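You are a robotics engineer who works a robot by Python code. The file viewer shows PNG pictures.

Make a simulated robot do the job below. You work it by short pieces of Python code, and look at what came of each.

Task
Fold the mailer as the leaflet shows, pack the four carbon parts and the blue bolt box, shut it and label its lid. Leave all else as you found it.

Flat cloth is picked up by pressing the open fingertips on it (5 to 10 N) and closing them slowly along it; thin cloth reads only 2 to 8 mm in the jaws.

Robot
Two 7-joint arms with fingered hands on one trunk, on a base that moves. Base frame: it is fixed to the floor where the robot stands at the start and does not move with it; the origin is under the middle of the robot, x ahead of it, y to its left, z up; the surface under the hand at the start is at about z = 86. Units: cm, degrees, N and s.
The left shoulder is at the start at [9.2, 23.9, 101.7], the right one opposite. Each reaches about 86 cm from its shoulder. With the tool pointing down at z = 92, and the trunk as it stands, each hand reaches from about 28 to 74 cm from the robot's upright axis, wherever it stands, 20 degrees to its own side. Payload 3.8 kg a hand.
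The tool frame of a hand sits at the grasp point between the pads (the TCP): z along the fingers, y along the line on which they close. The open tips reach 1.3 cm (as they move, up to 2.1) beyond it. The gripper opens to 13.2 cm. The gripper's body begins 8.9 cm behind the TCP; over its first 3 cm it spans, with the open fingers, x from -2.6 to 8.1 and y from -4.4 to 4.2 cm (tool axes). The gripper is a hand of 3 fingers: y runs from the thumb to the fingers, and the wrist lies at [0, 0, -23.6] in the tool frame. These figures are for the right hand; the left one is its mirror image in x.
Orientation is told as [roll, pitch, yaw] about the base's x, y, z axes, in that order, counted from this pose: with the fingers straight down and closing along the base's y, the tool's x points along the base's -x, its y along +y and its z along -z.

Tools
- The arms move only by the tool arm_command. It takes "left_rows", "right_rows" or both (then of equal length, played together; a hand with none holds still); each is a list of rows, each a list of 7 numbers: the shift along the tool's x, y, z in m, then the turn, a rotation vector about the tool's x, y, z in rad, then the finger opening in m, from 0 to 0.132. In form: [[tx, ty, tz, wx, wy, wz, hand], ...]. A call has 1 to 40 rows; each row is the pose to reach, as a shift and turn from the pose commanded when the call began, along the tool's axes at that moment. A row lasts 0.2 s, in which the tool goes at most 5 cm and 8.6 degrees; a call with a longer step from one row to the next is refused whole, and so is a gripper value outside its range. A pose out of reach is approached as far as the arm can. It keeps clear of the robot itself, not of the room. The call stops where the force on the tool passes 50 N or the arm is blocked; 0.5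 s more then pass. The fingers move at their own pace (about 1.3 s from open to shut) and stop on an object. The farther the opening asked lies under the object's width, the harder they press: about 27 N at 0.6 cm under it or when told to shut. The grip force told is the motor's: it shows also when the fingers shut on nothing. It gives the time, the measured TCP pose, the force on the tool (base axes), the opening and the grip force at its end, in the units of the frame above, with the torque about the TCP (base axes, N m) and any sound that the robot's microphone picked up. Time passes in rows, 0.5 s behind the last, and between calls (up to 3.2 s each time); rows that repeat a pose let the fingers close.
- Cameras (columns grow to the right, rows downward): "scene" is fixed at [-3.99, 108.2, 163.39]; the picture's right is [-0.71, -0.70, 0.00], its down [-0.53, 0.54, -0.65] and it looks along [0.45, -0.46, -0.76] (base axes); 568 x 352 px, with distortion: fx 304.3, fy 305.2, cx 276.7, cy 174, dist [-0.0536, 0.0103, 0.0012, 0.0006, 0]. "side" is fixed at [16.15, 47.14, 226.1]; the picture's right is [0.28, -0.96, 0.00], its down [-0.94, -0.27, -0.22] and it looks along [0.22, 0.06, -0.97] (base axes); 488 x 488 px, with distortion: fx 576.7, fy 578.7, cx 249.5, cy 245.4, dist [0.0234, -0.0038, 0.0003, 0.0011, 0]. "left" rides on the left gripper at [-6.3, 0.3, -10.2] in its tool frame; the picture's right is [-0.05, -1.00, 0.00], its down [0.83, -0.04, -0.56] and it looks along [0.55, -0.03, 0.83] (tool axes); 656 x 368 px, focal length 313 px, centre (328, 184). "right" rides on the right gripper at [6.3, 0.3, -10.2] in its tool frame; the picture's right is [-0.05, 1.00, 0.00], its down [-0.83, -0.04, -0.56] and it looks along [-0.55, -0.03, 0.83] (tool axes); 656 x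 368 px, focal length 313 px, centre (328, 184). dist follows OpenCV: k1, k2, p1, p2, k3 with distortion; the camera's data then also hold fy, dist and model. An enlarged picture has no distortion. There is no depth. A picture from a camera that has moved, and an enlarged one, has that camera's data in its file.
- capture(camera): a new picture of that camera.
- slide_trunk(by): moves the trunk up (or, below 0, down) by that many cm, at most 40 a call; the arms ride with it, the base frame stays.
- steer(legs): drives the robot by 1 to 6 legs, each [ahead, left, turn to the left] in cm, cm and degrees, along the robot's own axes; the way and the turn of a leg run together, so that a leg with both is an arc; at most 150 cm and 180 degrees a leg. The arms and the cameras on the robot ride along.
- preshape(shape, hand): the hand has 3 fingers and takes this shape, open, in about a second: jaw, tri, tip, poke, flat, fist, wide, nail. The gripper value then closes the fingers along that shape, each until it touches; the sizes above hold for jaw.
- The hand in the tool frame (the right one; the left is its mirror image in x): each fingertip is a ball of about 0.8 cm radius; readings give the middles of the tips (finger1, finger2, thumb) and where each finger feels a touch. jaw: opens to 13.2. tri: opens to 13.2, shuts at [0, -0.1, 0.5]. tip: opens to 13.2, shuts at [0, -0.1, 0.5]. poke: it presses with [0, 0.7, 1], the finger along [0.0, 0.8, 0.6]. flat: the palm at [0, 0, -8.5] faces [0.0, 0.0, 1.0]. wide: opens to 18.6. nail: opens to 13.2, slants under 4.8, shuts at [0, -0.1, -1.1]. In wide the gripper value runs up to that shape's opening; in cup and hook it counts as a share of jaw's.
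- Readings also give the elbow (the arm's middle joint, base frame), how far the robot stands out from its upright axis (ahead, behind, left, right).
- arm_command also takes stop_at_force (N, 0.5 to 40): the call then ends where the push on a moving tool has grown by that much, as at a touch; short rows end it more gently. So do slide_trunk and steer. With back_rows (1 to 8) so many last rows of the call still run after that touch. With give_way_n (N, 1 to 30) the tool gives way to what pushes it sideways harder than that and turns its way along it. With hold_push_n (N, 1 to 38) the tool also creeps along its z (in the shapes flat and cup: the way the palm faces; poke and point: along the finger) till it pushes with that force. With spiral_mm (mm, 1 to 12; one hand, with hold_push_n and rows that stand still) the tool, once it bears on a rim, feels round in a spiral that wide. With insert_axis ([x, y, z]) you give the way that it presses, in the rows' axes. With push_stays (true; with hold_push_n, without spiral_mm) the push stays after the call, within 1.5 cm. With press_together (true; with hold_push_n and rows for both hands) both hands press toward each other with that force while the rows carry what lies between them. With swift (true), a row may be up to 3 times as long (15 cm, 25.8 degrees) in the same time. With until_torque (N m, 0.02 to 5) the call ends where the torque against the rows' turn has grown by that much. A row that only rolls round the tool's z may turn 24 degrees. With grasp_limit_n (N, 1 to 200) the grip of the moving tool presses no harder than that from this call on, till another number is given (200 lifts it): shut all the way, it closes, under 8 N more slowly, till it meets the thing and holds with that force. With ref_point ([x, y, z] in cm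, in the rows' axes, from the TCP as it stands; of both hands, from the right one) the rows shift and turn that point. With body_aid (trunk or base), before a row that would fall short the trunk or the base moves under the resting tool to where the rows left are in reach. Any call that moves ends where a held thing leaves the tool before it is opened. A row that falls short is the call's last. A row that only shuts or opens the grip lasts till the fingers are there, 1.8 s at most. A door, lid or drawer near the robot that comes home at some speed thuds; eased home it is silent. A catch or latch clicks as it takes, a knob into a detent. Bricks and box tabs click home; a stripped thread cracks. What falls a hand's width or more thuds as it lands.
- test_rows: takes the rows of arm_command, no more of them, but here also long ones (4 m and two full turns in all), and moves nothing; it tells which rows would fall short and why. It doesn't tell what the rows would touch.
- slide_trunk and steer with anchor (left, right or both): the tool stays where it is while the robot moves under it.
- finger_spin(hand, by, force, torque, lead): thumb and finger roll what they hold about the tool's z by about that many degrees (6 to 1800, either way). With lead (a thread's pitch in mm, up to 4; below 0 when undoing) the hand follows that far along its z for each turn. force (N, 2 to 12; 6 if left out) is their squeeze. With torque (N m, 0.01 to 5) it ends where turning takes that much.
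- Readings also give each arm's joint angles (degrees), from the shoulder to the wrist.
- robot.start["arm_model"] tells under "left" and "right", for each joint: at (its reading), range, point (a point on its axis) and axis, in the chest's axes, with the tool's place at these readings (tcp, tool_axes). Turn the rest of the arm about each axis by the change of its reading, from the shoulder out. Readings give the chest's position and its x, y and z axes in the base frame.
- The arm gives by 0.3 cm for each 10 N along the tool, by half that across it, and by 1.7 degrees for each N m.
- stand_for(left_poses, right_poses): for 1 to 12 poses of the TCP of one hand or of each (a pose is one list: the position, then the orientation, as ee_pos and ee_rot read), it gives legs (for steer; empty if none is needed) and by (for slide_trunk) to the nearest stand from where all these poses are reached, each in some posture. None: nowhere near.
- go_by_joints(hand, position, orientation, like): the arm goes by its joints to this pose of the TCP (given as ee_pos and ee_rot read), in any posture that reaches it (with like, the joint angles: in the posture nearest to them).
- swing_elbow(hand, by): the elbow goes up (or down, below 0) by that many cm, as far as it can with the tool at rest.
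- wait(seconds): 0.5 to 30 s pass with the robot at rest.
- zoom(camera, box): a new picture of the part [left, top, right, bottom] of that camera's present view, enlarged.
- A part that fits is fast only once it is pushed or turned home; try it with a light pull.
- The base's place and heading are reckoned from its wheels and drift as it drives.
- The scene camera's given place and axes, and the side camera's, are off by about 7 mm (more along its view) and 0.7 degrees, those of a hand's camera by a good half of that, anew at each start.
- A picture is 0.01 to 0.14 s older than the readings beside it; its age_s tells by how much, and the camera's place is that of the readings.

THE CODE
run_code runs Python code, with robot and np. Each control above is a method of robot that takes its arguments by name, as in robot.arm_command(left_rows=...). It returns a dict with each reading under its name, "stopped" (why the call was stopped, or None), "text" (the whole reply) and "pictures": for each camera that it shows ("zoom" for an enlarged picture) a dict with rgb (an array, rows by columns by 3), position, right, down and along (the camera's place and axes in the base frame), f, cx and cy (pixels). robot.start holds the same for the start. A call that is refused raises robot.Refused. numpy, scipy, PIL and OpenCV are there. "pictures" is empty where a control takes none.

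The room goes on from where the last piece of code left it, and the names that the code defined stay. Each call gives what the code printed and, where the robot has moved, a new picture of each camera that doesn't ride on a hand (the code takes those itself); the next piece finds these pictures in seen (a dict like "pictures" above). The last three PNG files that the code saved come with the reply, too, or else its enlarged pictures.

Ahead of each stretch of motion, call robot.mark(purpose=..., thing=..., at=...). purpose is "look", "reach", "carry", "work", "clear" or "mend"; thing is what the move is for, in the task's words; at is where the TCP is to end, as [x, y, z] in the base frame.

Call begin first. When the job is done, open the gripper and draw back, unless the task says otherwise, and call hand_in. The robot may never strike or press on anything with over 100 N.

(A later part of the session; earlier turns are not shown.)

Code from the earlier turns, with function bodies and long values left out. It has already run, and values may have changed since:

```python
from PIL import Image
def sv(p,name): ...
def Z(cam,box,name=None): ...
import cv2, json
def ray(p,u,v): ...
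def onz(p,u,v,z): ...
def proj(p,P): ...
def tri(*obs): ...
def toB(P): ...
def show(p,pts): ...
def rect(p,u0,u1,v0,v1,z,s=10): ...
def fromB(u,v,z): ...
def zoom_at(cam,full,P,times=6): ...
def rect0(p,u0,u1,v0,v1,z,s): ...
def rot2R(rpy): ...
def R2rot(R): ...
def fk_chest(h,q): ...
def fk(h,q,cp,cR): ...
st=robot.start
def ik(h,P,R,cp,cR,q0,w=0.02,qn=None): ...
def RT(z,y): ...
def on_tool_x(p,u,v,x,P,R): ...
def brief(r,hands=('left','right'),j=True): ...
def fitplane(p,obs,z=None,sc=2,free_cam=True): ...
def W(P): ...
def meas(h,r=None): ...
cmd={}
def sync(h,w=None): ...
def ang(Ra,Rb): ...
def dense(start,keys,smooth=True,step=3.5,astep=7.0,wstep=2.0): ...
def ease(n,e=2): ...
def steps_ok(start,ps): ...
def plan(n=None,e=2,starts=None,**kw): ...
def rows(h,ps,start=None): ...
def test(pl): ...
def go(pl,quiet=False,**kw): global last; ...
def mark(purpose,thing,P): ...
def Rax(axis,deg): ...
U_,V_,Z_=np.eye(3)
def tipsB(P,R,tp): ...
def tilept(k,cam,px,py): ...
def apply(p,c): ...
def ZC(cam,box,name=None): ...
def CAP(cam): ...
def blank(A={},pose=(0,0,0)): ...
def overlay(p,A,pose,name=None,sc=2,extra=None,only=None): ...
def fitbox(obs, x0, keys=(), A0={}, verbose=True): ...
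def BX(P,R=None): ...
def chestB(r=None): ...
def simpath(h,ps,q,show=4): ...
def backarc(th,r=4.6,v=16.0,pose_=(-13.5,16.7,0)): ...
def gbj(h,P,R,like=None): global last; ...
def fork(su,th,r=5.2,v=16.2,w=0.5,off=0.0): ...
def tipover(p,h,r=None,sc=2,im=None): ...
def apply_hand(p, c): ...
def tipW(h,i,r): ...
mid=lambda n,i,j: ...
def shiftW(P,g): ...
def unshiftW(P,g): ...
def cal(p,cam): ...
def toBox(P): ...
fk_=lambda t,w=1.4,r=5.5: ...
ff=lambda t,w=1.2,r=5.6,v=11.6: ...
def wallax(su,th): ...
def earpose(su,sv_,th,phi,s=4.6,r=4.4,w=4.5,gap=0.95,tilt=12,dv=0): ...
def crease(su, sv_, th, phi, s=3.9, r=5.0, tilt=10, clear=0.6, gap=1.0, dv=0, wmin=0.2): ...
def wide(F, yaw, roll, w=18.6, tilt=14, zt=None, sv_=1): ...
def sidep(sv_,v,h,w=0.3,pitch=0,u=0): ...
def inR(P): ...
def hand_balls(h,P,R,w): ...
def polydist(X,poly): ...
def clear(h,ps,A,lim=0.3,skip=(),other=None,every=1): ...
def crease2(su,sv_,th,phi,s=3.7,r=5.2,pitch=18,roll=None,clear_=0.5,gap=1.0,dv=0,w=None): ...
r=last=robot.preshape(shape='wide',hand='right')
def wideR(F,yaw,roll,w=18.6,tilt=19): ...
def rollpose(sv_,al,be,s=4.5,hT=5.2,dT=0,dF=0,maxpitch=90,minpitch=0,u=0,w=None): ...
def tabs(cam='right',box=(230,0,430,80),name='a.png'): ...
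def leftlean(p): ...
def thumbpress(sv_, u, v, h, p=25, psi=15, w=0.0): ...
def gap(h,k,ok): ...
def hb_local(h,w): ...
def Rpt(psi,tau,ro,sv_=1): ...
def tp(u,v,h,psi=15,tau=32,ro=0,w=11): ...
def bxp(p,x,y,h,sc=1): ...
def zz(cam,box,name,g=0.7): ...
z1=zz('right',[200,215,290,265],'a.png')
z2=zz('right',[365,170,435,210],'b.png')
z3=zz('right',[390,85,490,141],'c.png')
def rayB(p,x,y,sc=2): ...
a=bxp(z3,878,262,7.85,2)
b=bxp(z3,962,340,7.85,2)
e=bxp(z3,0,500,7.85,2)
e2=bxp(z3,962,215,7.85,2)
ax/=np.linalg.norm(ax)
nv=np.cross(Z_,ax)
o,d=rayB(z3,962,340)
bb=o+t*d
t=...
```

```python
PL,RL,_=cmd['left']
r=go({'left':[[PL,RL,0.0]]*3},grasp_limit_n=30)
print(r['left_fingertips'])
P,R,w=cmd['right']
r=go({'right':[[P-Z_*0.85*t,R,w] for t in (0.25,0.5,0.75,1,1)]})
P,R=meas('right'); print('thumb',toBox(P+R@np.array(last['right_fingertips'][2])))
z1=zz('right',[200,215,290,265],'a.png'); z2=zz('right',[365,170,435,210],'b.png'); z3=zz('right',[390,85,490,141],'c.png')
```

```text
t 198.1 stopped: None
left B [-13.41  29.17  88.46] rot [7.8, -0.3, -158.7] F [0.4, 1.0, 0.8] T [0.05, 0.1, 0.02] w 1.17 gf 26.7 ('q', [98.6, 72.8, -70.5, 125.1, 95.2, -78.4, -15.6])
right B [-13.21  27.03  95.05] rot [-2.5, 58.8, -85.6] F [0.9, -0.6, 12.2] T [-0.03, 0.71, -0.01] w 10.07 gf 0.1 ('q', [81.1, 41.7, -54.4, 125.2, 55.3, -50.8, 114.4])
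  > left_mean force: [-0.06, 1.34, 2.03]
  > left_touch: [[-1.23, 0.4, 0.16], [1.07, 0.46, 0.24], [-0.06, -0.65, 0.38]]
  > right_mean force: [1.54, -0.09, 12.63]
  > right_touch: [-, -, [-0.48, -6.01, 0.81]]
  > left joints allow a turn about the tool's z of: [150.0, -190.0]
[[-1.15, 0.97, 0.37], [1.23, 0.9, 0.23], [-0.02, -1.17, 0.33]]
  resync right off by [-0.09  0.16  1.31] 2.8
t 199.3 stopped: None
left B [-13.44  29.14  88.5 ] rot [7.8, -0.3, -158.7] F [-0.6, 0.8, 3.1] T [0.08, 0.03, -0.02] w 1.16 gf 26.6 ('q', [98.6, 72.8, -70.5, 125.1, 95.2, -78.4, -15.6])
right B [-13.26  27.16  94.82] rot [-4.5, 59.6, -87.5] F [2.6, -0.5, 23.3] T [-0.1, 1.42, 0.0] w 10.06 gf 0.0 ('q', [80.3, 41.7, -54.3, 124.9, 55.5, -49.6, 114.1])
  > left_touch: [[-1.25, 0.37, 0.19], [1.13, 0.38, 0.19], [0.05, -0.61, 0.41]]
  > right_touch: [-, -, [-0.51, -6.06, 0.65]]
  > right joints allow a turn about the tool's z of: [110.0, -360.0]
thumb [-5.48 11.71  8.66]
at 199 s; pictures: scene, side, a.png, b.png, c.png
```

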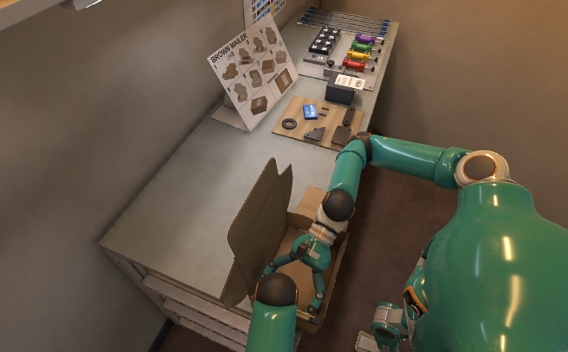

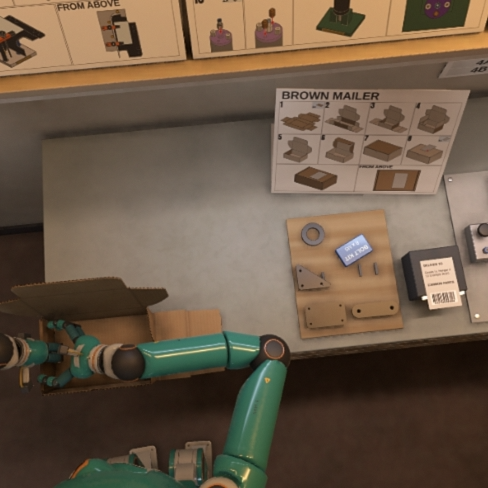

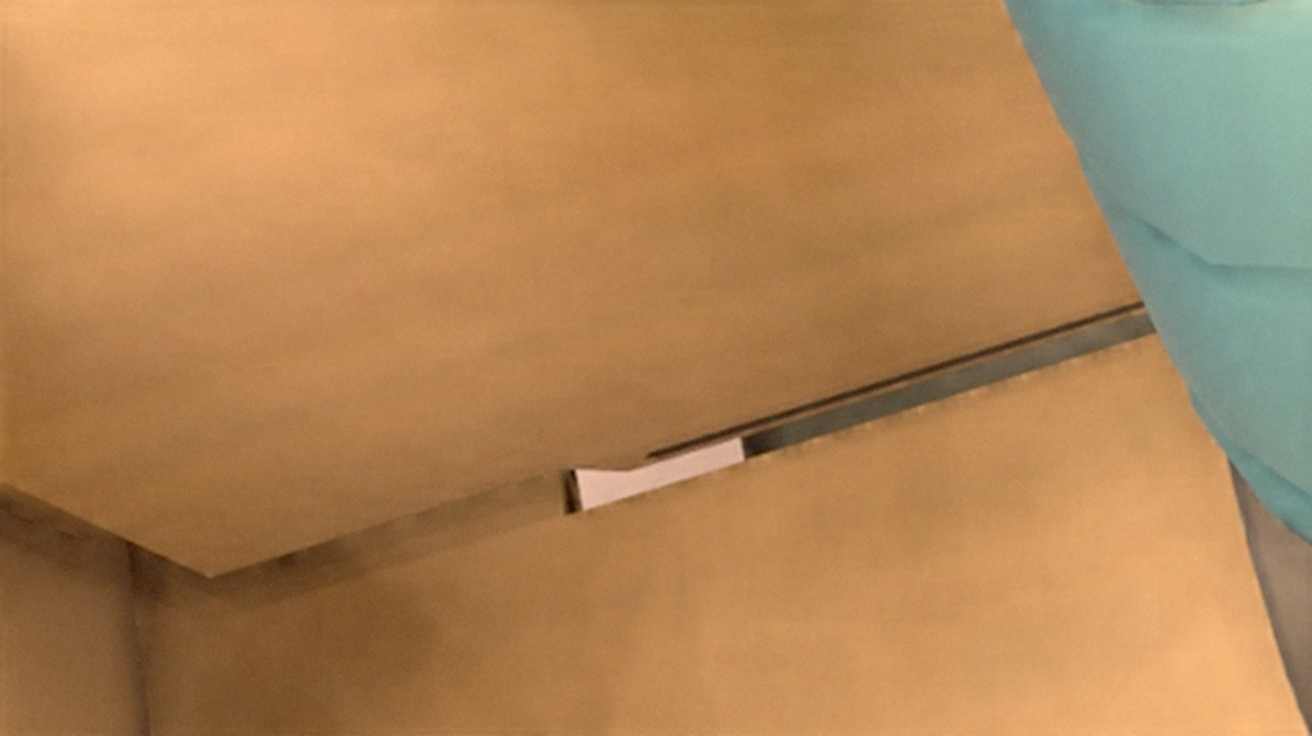

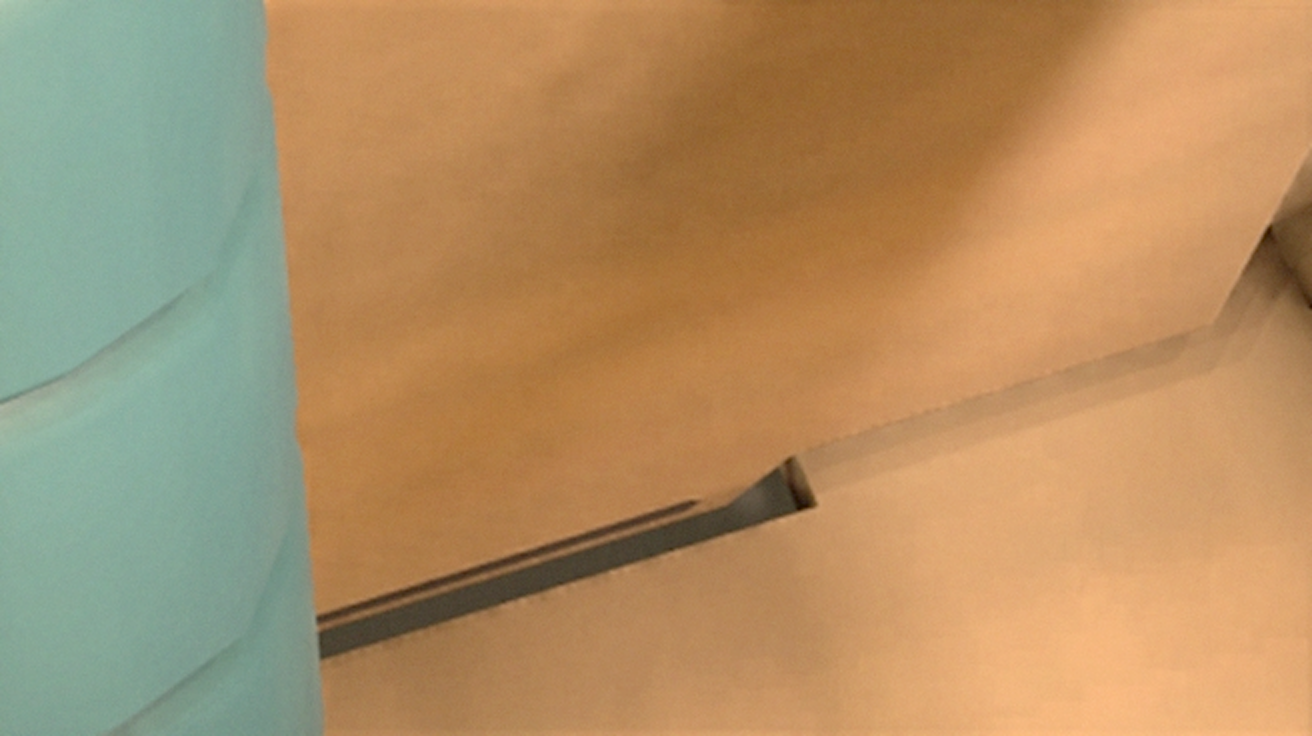

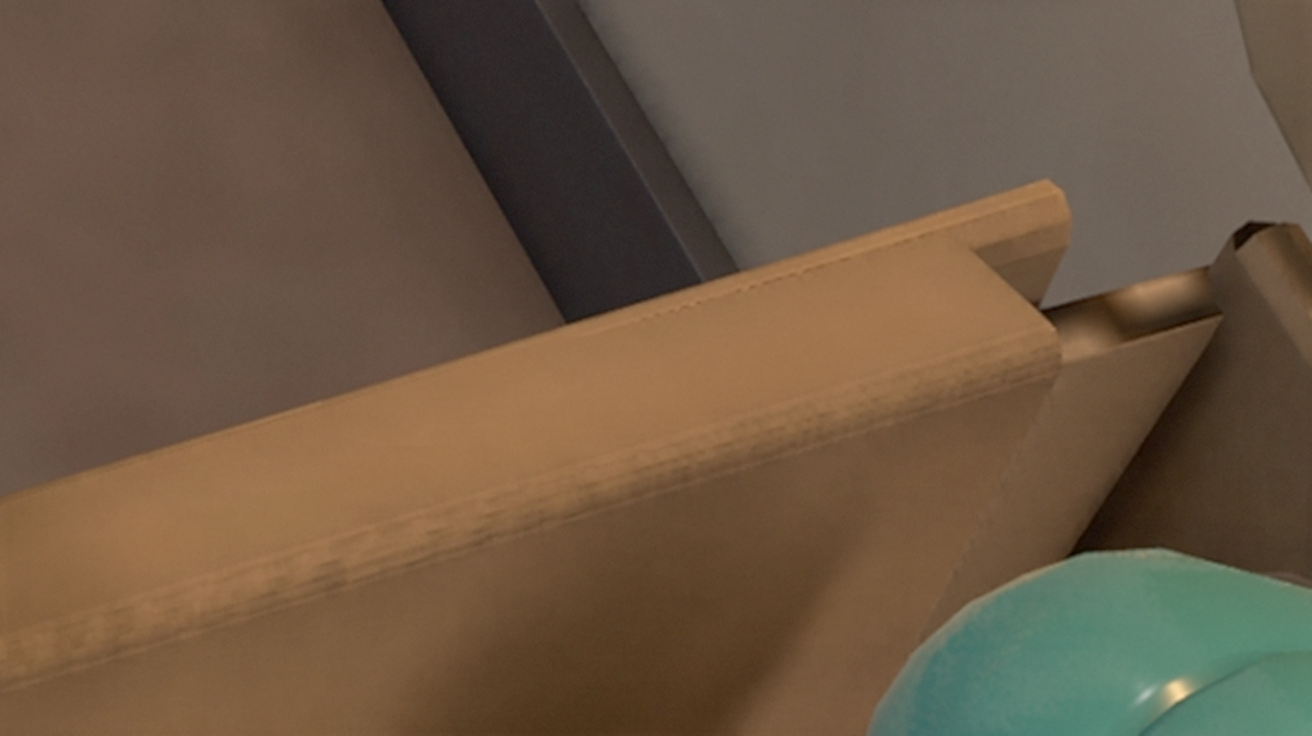

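```python
cmd['right']=tp(-5.3,11.5,7.05,w=10)
PL,RL,_=cmd['left']
psR=[tp(-5.3,11.5,hh,w=10) for hh in (7.6,8.2,8.6,8.6,8.6,8.6,8.6)]
psL=[[PL,RL,ww] for ww in (0,0,0.6,1.2,1.7,2.2,2.2)]
r=go({'right':psR,'left':psL})
print(r['left_fingertips'])
z1=zz('right',[200,215,290,265],'a.png'); z2=zz('right',[365,170,435,210],'b.png'); z3=zz('right',[390,85,490,141],'c.png')
```

```text
t 201.5 stopped: None
left B [-13.4   29.17  88.47] rot [7.8, -0.2, -158.5] F [-0.4, -0.3, 0.5] T [-0.01, 0.01, 0.0] w 2.17 gf 0.1 ('q', [98.6, 72.8, -70.4, 125.2, 95.2, -78.3, -15.6])
right B [-13.14  27.29  95.24] rot [-0.7, 58.3, -84.1] F [-0.5, 0.7, 2.5] T [-0.02, 0.21, -0.01] w 10.04 gf 0.0 ('q', [81.6, 41.4, -54.2, 125.5, 54.8, -52.2, 114.5])
  > left_mean force: [0.33, -0.28, 0.17]
  > right_mean force: [-0.11, -0.19, 3.16]
  > right_touch: [-, -, [-0.56, -5.89, 0.68]]
  > left joints allow a turn about the tool's z of: [150.0, -190.0]
  > right joints allow a turn about the tool's z of: [110.0, -360.0]
[[-1.24, 1.78, 0.49], [1.27, 1.77, 0.49], [-0.02, -2.05, 0.42]]
at 202 s; pictures: scene, side, a.png, b.png, c.png
```

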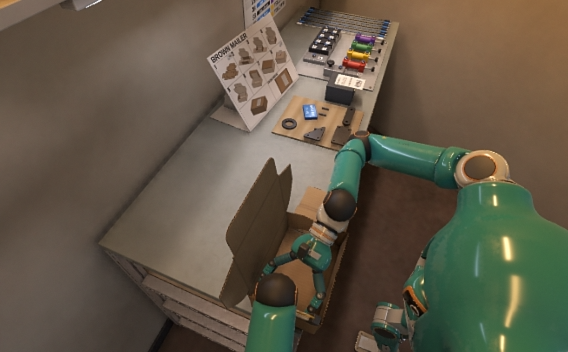

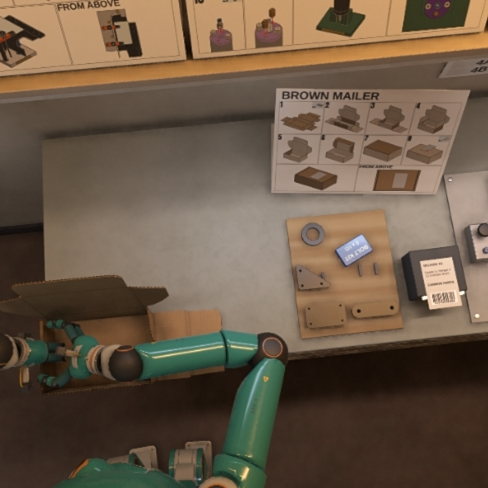

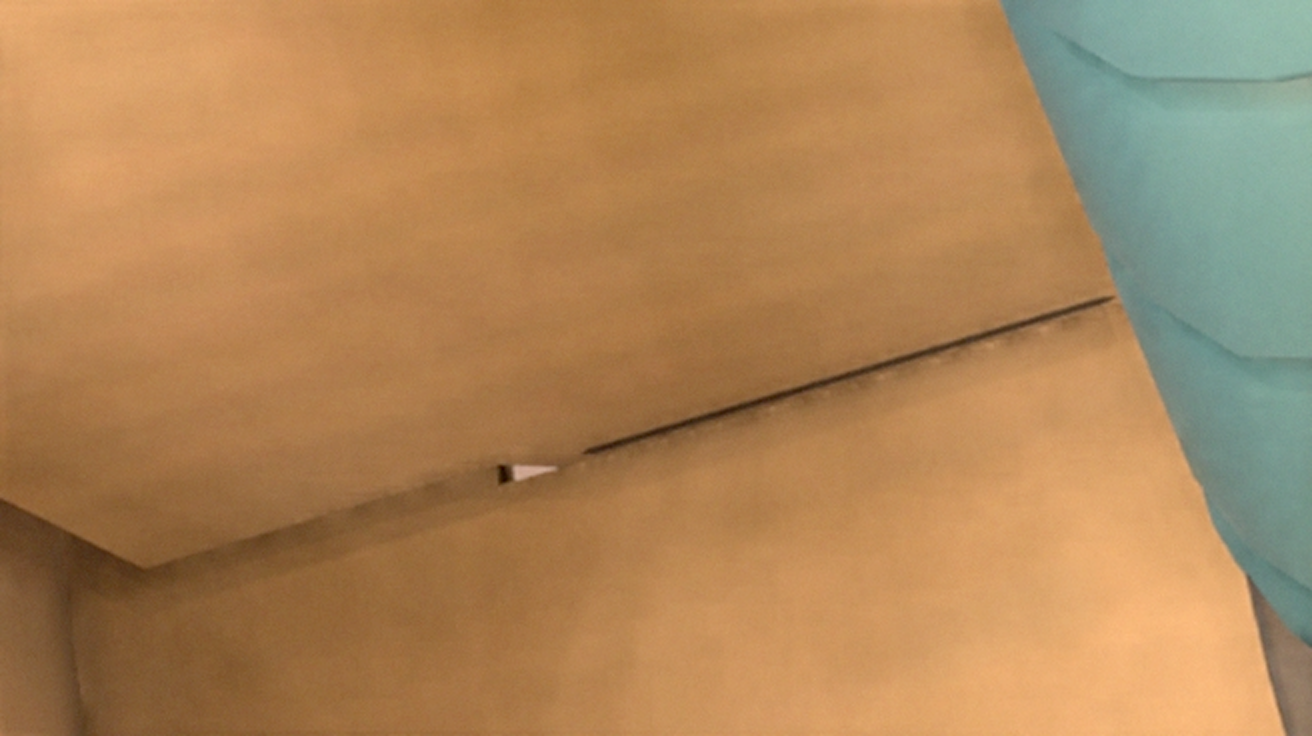

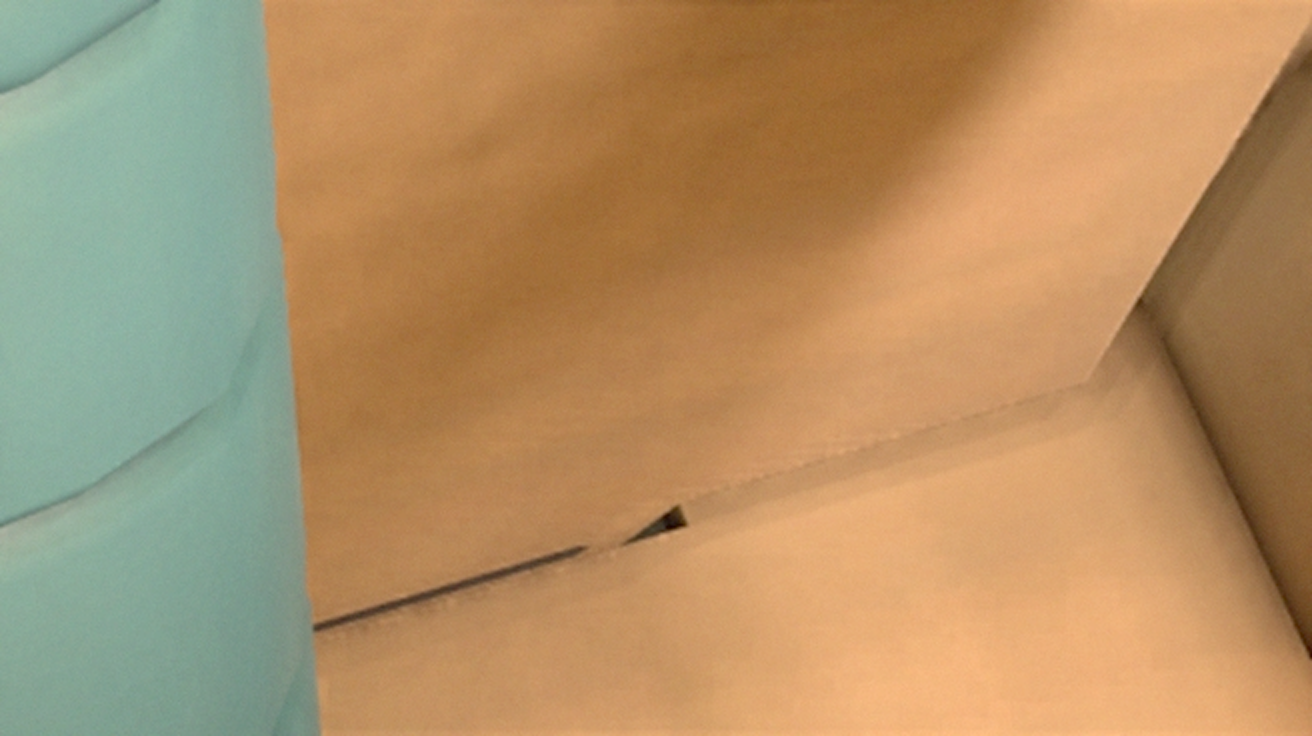

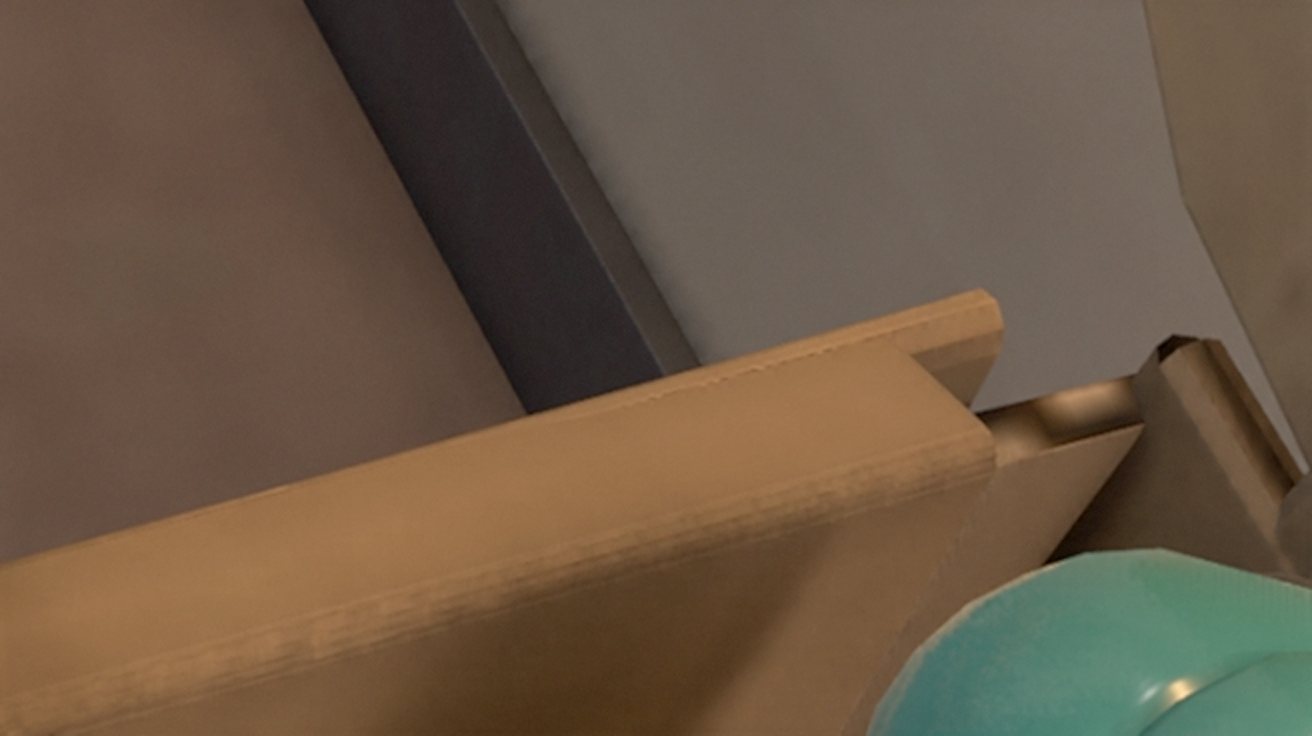

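```python
r=go({'right':[tp(-5.3,11.5,hh,w=10) for hh in (8.3,8.0,7.7,7.4,7.4)]})
P,R=meas('right'); print('thumb',toBox(P+R@np.array(last['right_fingertips'][2]))); cmd['right']=tp(-5.3,11.5,7.4,w=10)
z1=zz('right',[200,215,290,265],'a.png'); z2=zz('right',[365,170,435,210],'b.png'); z3=zz('right',[390,85,490,141],'c.png')
```

```text
resync right off by [-0.21  0.16  0.93] 2.3
t 203.0 stopped: None
left B [-13.46  29.14  88.44] rot [7.8, -0.2, -158.5] F [0.3, -0.4, 0.2] T [0.0, -0.03, -0.01] w 2.02 gf 0.1 ('q', [98.5, 72.8, -70.5, 125.1, 95.2, -78.2, -15.7])
right B [-13.38  27.16  94.79] rot [-3.8, 59.2, -86.7] F [0.5, 1.6, 17.3] T [-0.06, 1.14, -0.05] w 10.09 gf 0.1 ('q', [80.3, 41.5, -54.0, 125.1, 55.3, -50.5, 114.1])
  > right_touch: [-, -, [-0.49, -6.09, 0.73]]
  > right joints allow a turn about the tool's z of: [110.0, -360.0]
thumb [-5.65 11.67  8.61]
at 203 s; pictures: scene, side, a.png, b.png, c.png
```

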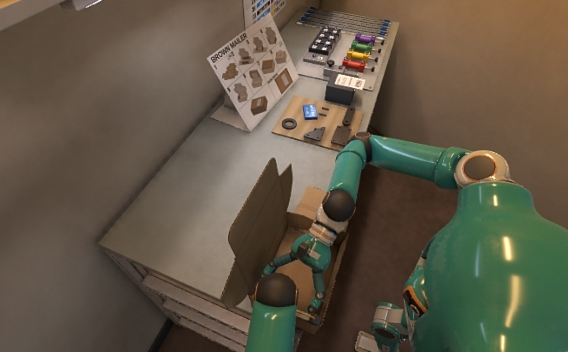

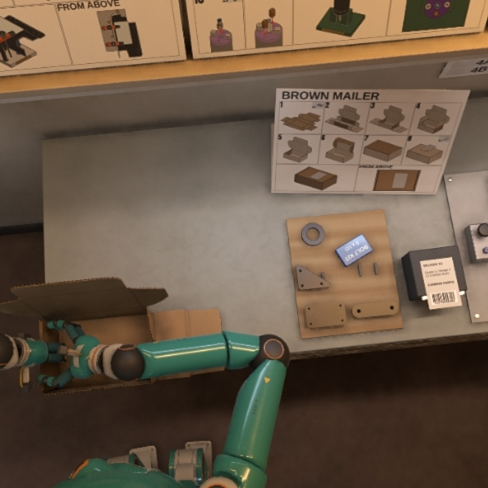

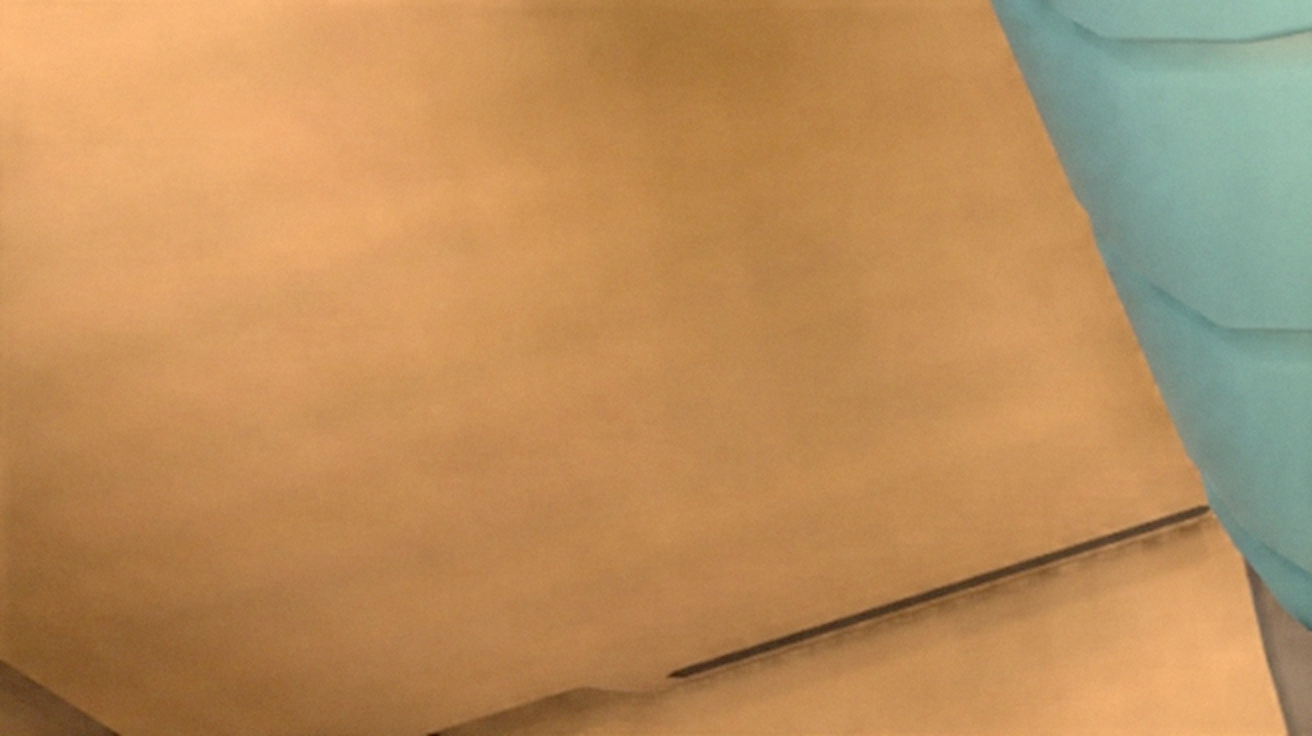

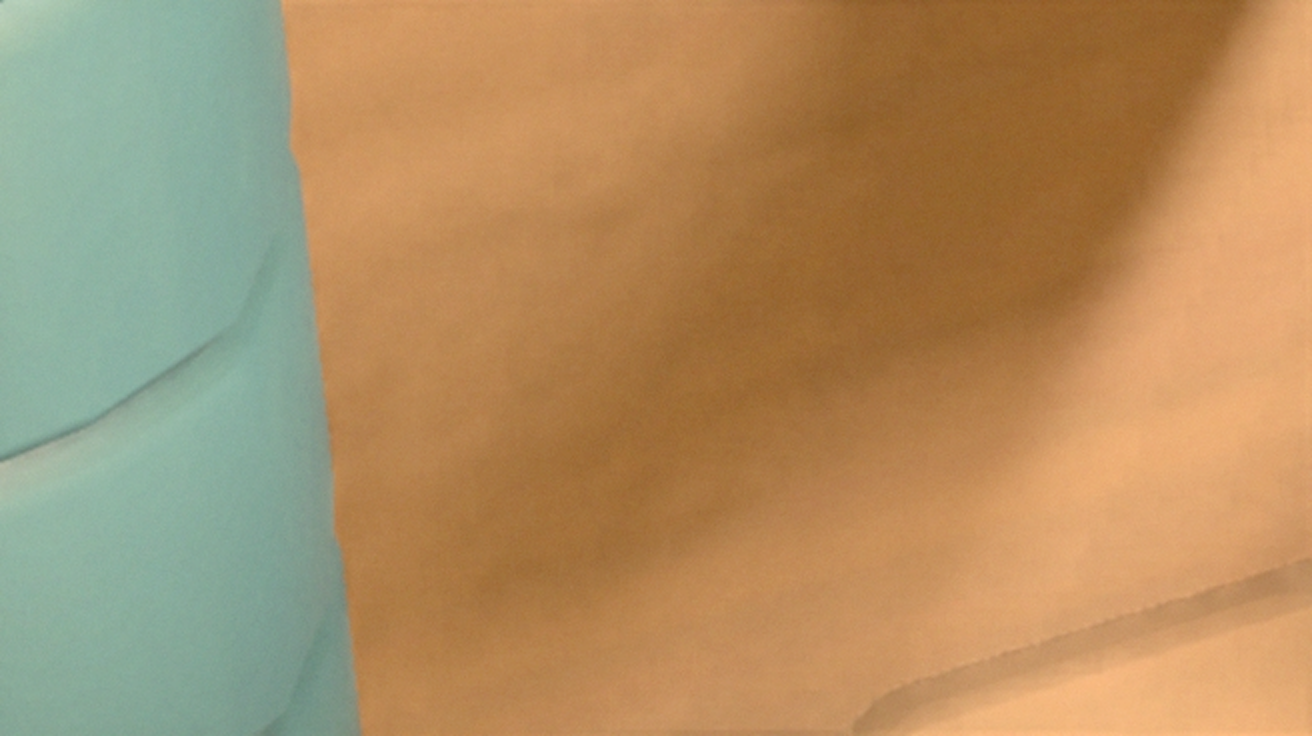

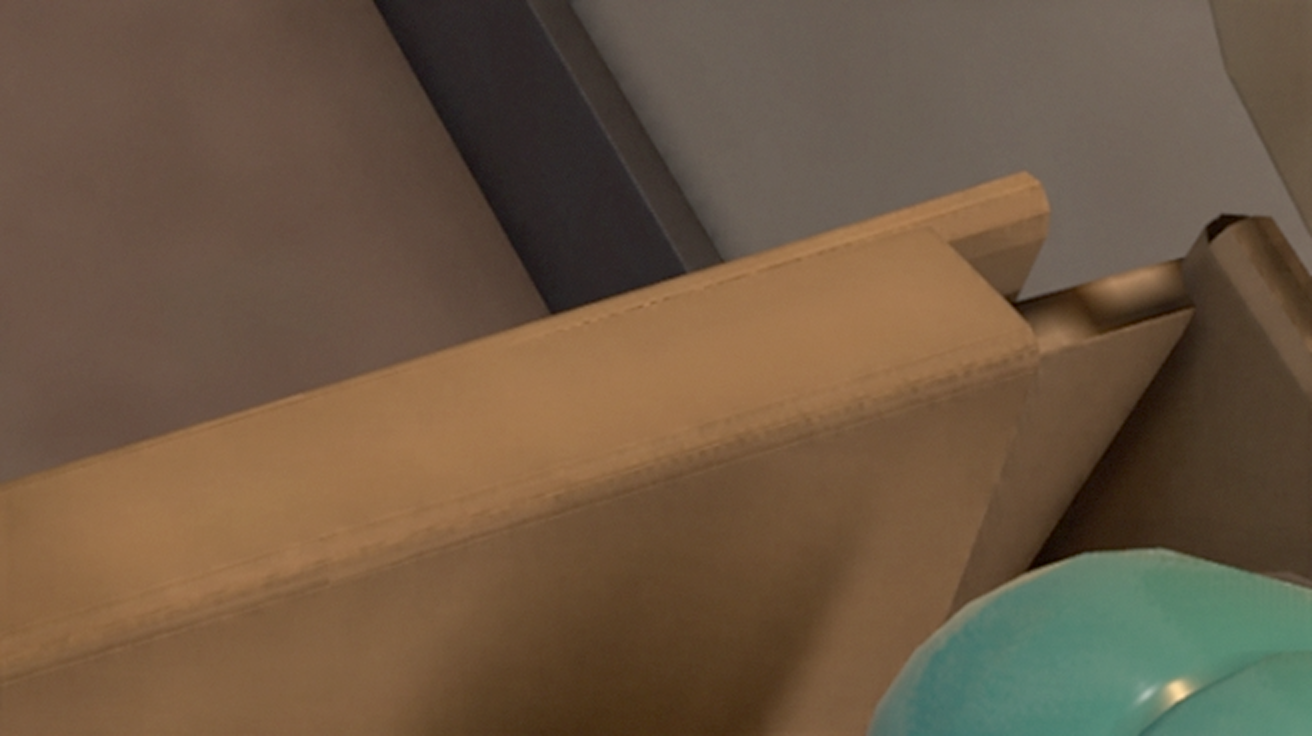

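```python
PL,RL,_=cmd['left']; print(toBox(PL+RL@np.array([0,1.78,.49])),toBox(meas('left')[0]+RL@np.array([0,1.78,.49])))
dv=BX((0,1,0))-BX((0,0,0))
ts=[0.0,0.15,0.3,0.45,0.55,0.65,0.75,0.85,0.92,1.0,1.0]
psL=[[PL+dv*0.95*t-Z_*0.4*t,RL,2.2] for t in ts]
psR=[tp(-5.2,11.5,hh,w=10) for hh in [7.25,7.1]+[7.1]*9]
mark('work','mailer left inner wall tabs',psL[-1][0])
r=go({'right':psR,'left':psL}); cmd['right']=psR[-1]
print(r['left_fingertips']); P,R=meas('right'); print('thumb',toBox(P+R@np.array(last['right_fingertips'][2])))
P,R=meas('left'); print('left tips',[toBox(P+R@np.array(t)) for t in last['left_fingertips']])
z1=zz('right',[200,215,290,265],'a.png'); z2=zz('right',[365,170,435,210],'b.png'); z3=zz('right',[390,85,490,141],'c.png')
```

```text
[-0.11 10.01  2.31] [-0.03  9.96  1.95]
  resync right off by [-0.27  0.2   1.19] 2.8
t 205.3 stopped: None
left B [-13.63  29.94  88.27] rot [7.9, -0.2, -158.5] F [1.9, -3.7, 1.5] T [-0.07, 0.01, 0.03] w 2.16 gf 0.1 ('q', [97.6, 74.3, -70.4, 125.5, 95.0, -77.6, -17.0])
right B [-13.34  27.2   94.75] rot [-4.5, 59.5, -87.3] F [-1.3, 0.7, 21.0] T [-0.06, 1.25, -0.08] w 10.1 gf 0.1 ('q', [80.1, 41.5, -54.0, 124.8, 55.6, -50.0, 113.8])
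  > left_touch: [[-1.2, 1.54, 0.62], -, -]
  > right_touch: [-, -, [-0.58, -5.87, 0.75]]
  > left joints allow a turn about the tool's z of: [150.0, -190.0]
  > right joints allow a turn about the tool's z of: [110.0, -360.0]
[[-1.17, 2.1, 0.69], [1.14, 1.97, 0.43], [-0.02, -2.05, 0.42]]
thumb [-5.5  11.73  8.59]
left tips [array([-1.38, 10.42,  1.63]), array([ 0.93, 10.58,  1.86]), array([-0.22, 14.56,  1.32])]
at 205 s; pictures: scene, side, a.png, b.png, c.png
```

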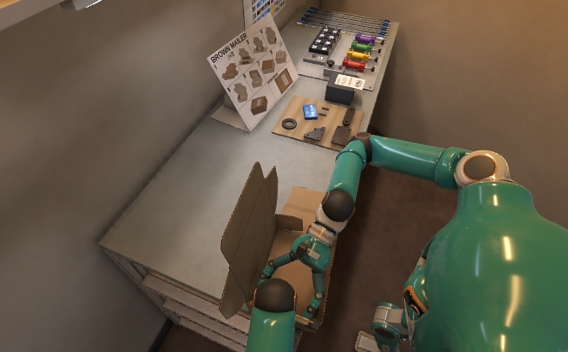

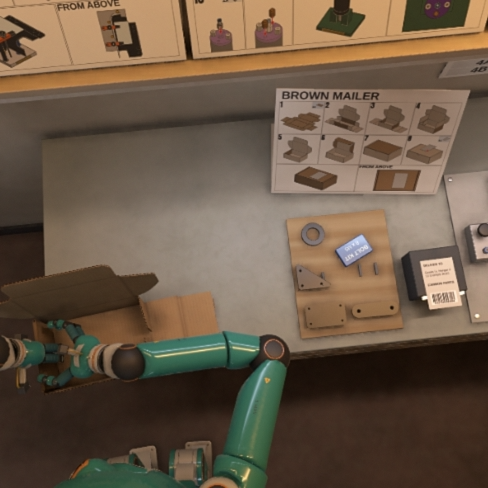

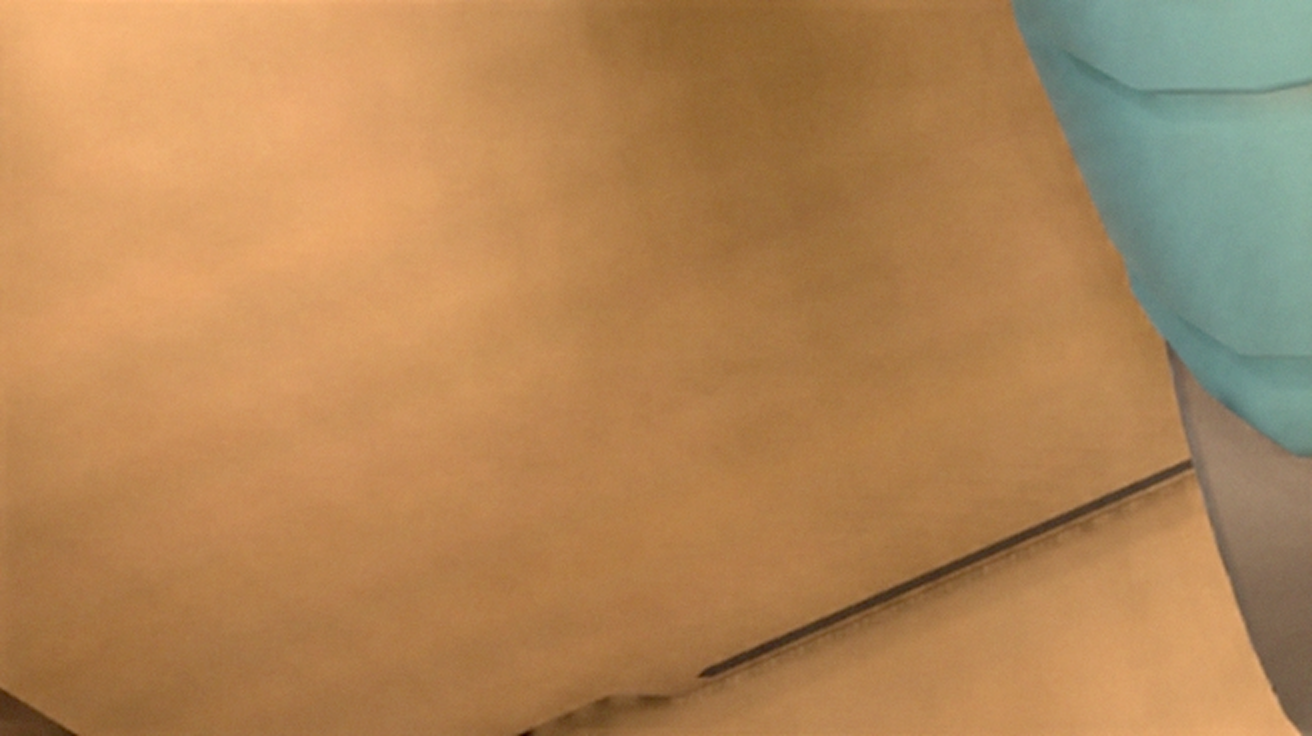

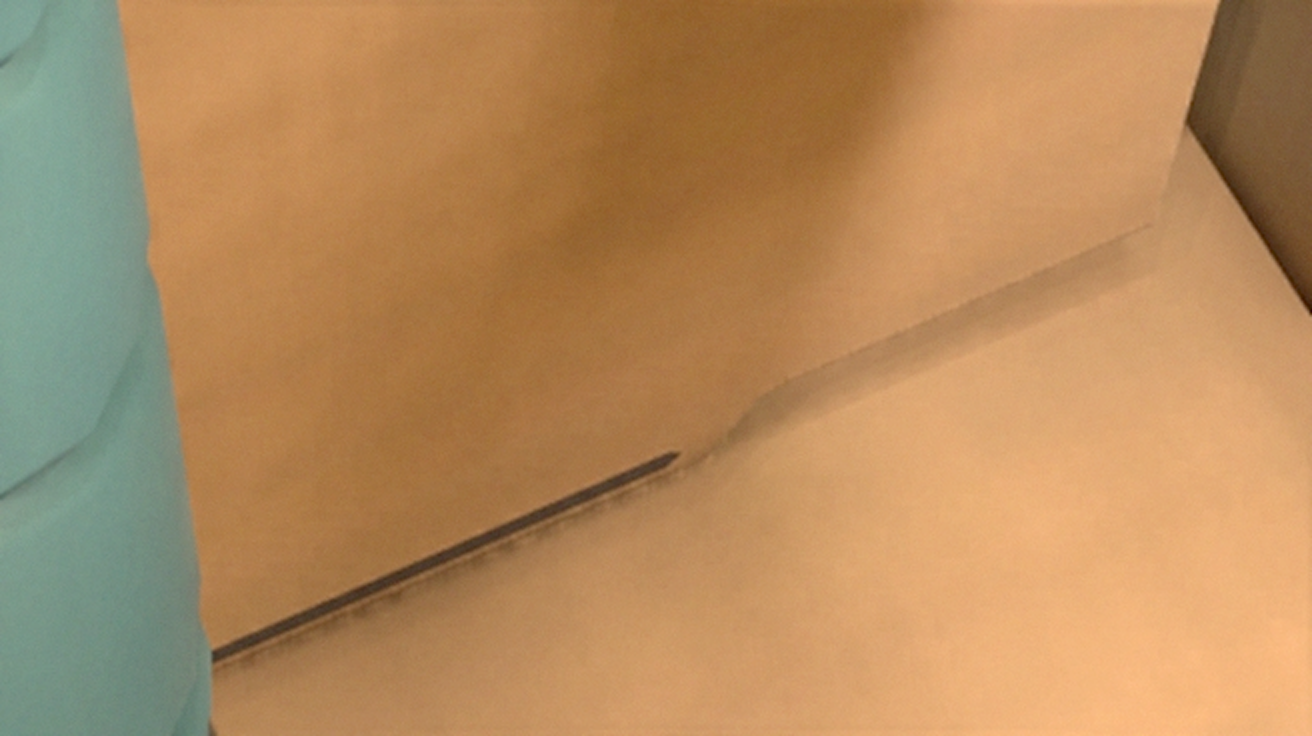

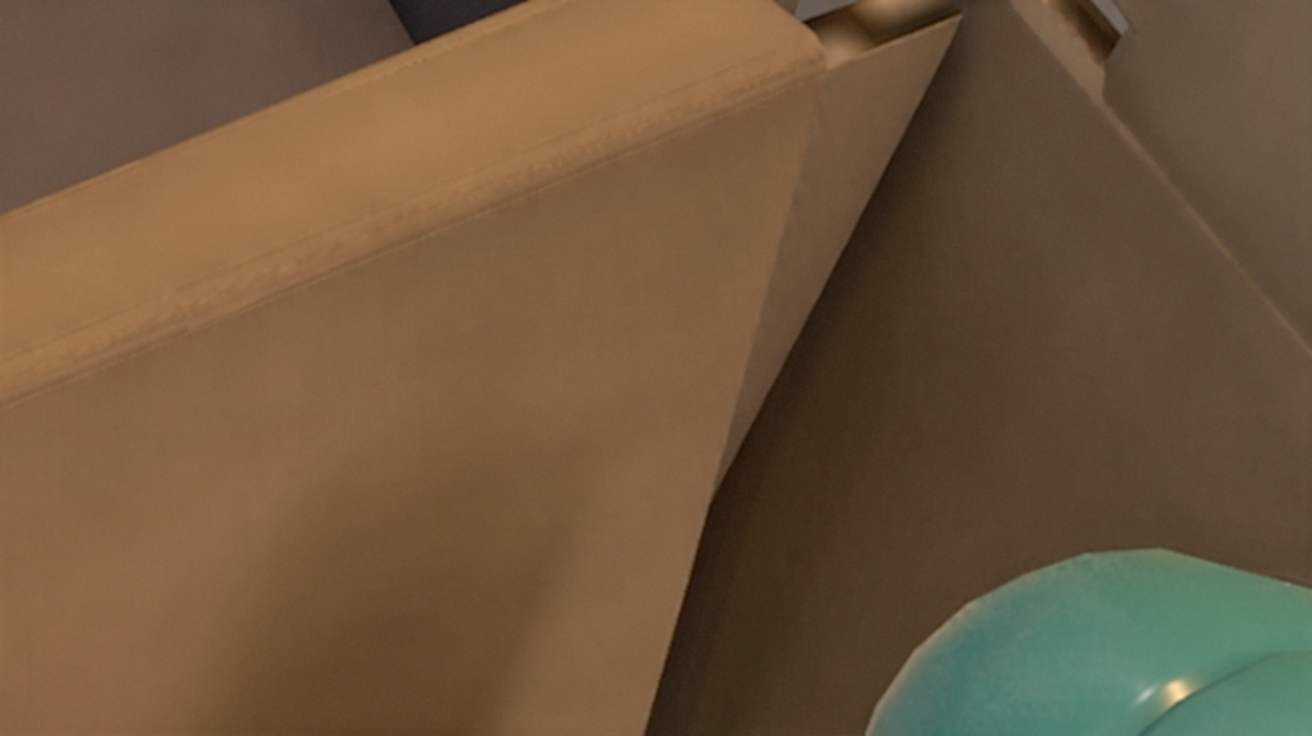

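```python
PL2,RL,_=cmd['left']
Pb=PL2-dv*0.85+Z_*0.15
psL=[[PL2+(Pb-PL2)*t,RL,ww] for t,ww in ((0.15,1.6),(0.35,1.1),(0.55,0.6),(0.75,0.0),(0.9,0),(1,0),(1,0),(1,0))]
r=go({'left':psL},grasp_limit_n=15)
print(r['left_fingertips']); P,R=meas('right'); print('thumb',toBox(P+R@np.array(last['right_fingertips'][2])))
P,R=meas('left'); print('left tips',[toBox(P+R@np.array(t)) for t in last['left_fingertips']])
z1=zz('right',[200,215,290,265],'a.png'); z2=zz('right',[365,170,435,210],'b.png'); z3=zz('right',[390,85,490,141],'c.png')
```

```text
t 207.0 stopped: None
left B [-13.54  29.47  88.22] rot [7.8, -0.1, -158.5] F [-0.2, 2.8, -0.3] T [0.01, 0.0, 0.02] w 1.71 gf 14.6 ('q', [98.0, 73.0, -70.5, 125.3, 94.7, -78.2, -15.7])
right B [-13.3   27.16  94.73] rot [-4.5, 59.5, -87.2] F [-1.0, -0.1, 22.0] T [-0.08, 1.31, -0.02] w 10.1 gf 0.1 ('q', [80.1, 41.6, -54.0, 124.8, 55.7, -49.9, 113.8])
  > left_mean force: [-0.76, 3.36, -0.34]
  > left_touch: [[-1.25, 1.11, 0.52], [1.04, 1.0, 0.39], [0.12, -0.79, 0.4]]
  > right_mean force: [-0.42, 0.13, 22.17]
  > right_touch: [-, -, [-0.49, -5.92, 0.69]]
  > left joints allow a turn about the tool's z of: [150.0, -190.0]
[[-1.25, 1.67, 0.55], [1.19, 1.45, 0.38], [-0.03, -1.47, 0.37]]
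thumb [-5.45 11.68  8.57]
left tips [array([-1.36, 10.4 ,  1.65]), array([ 1.08, 10.63,  1.79]), array([-0.14, 13.53,  1.4 ])]
at 207 s; pictures: scene, side, a.png, b.png, c.png
```

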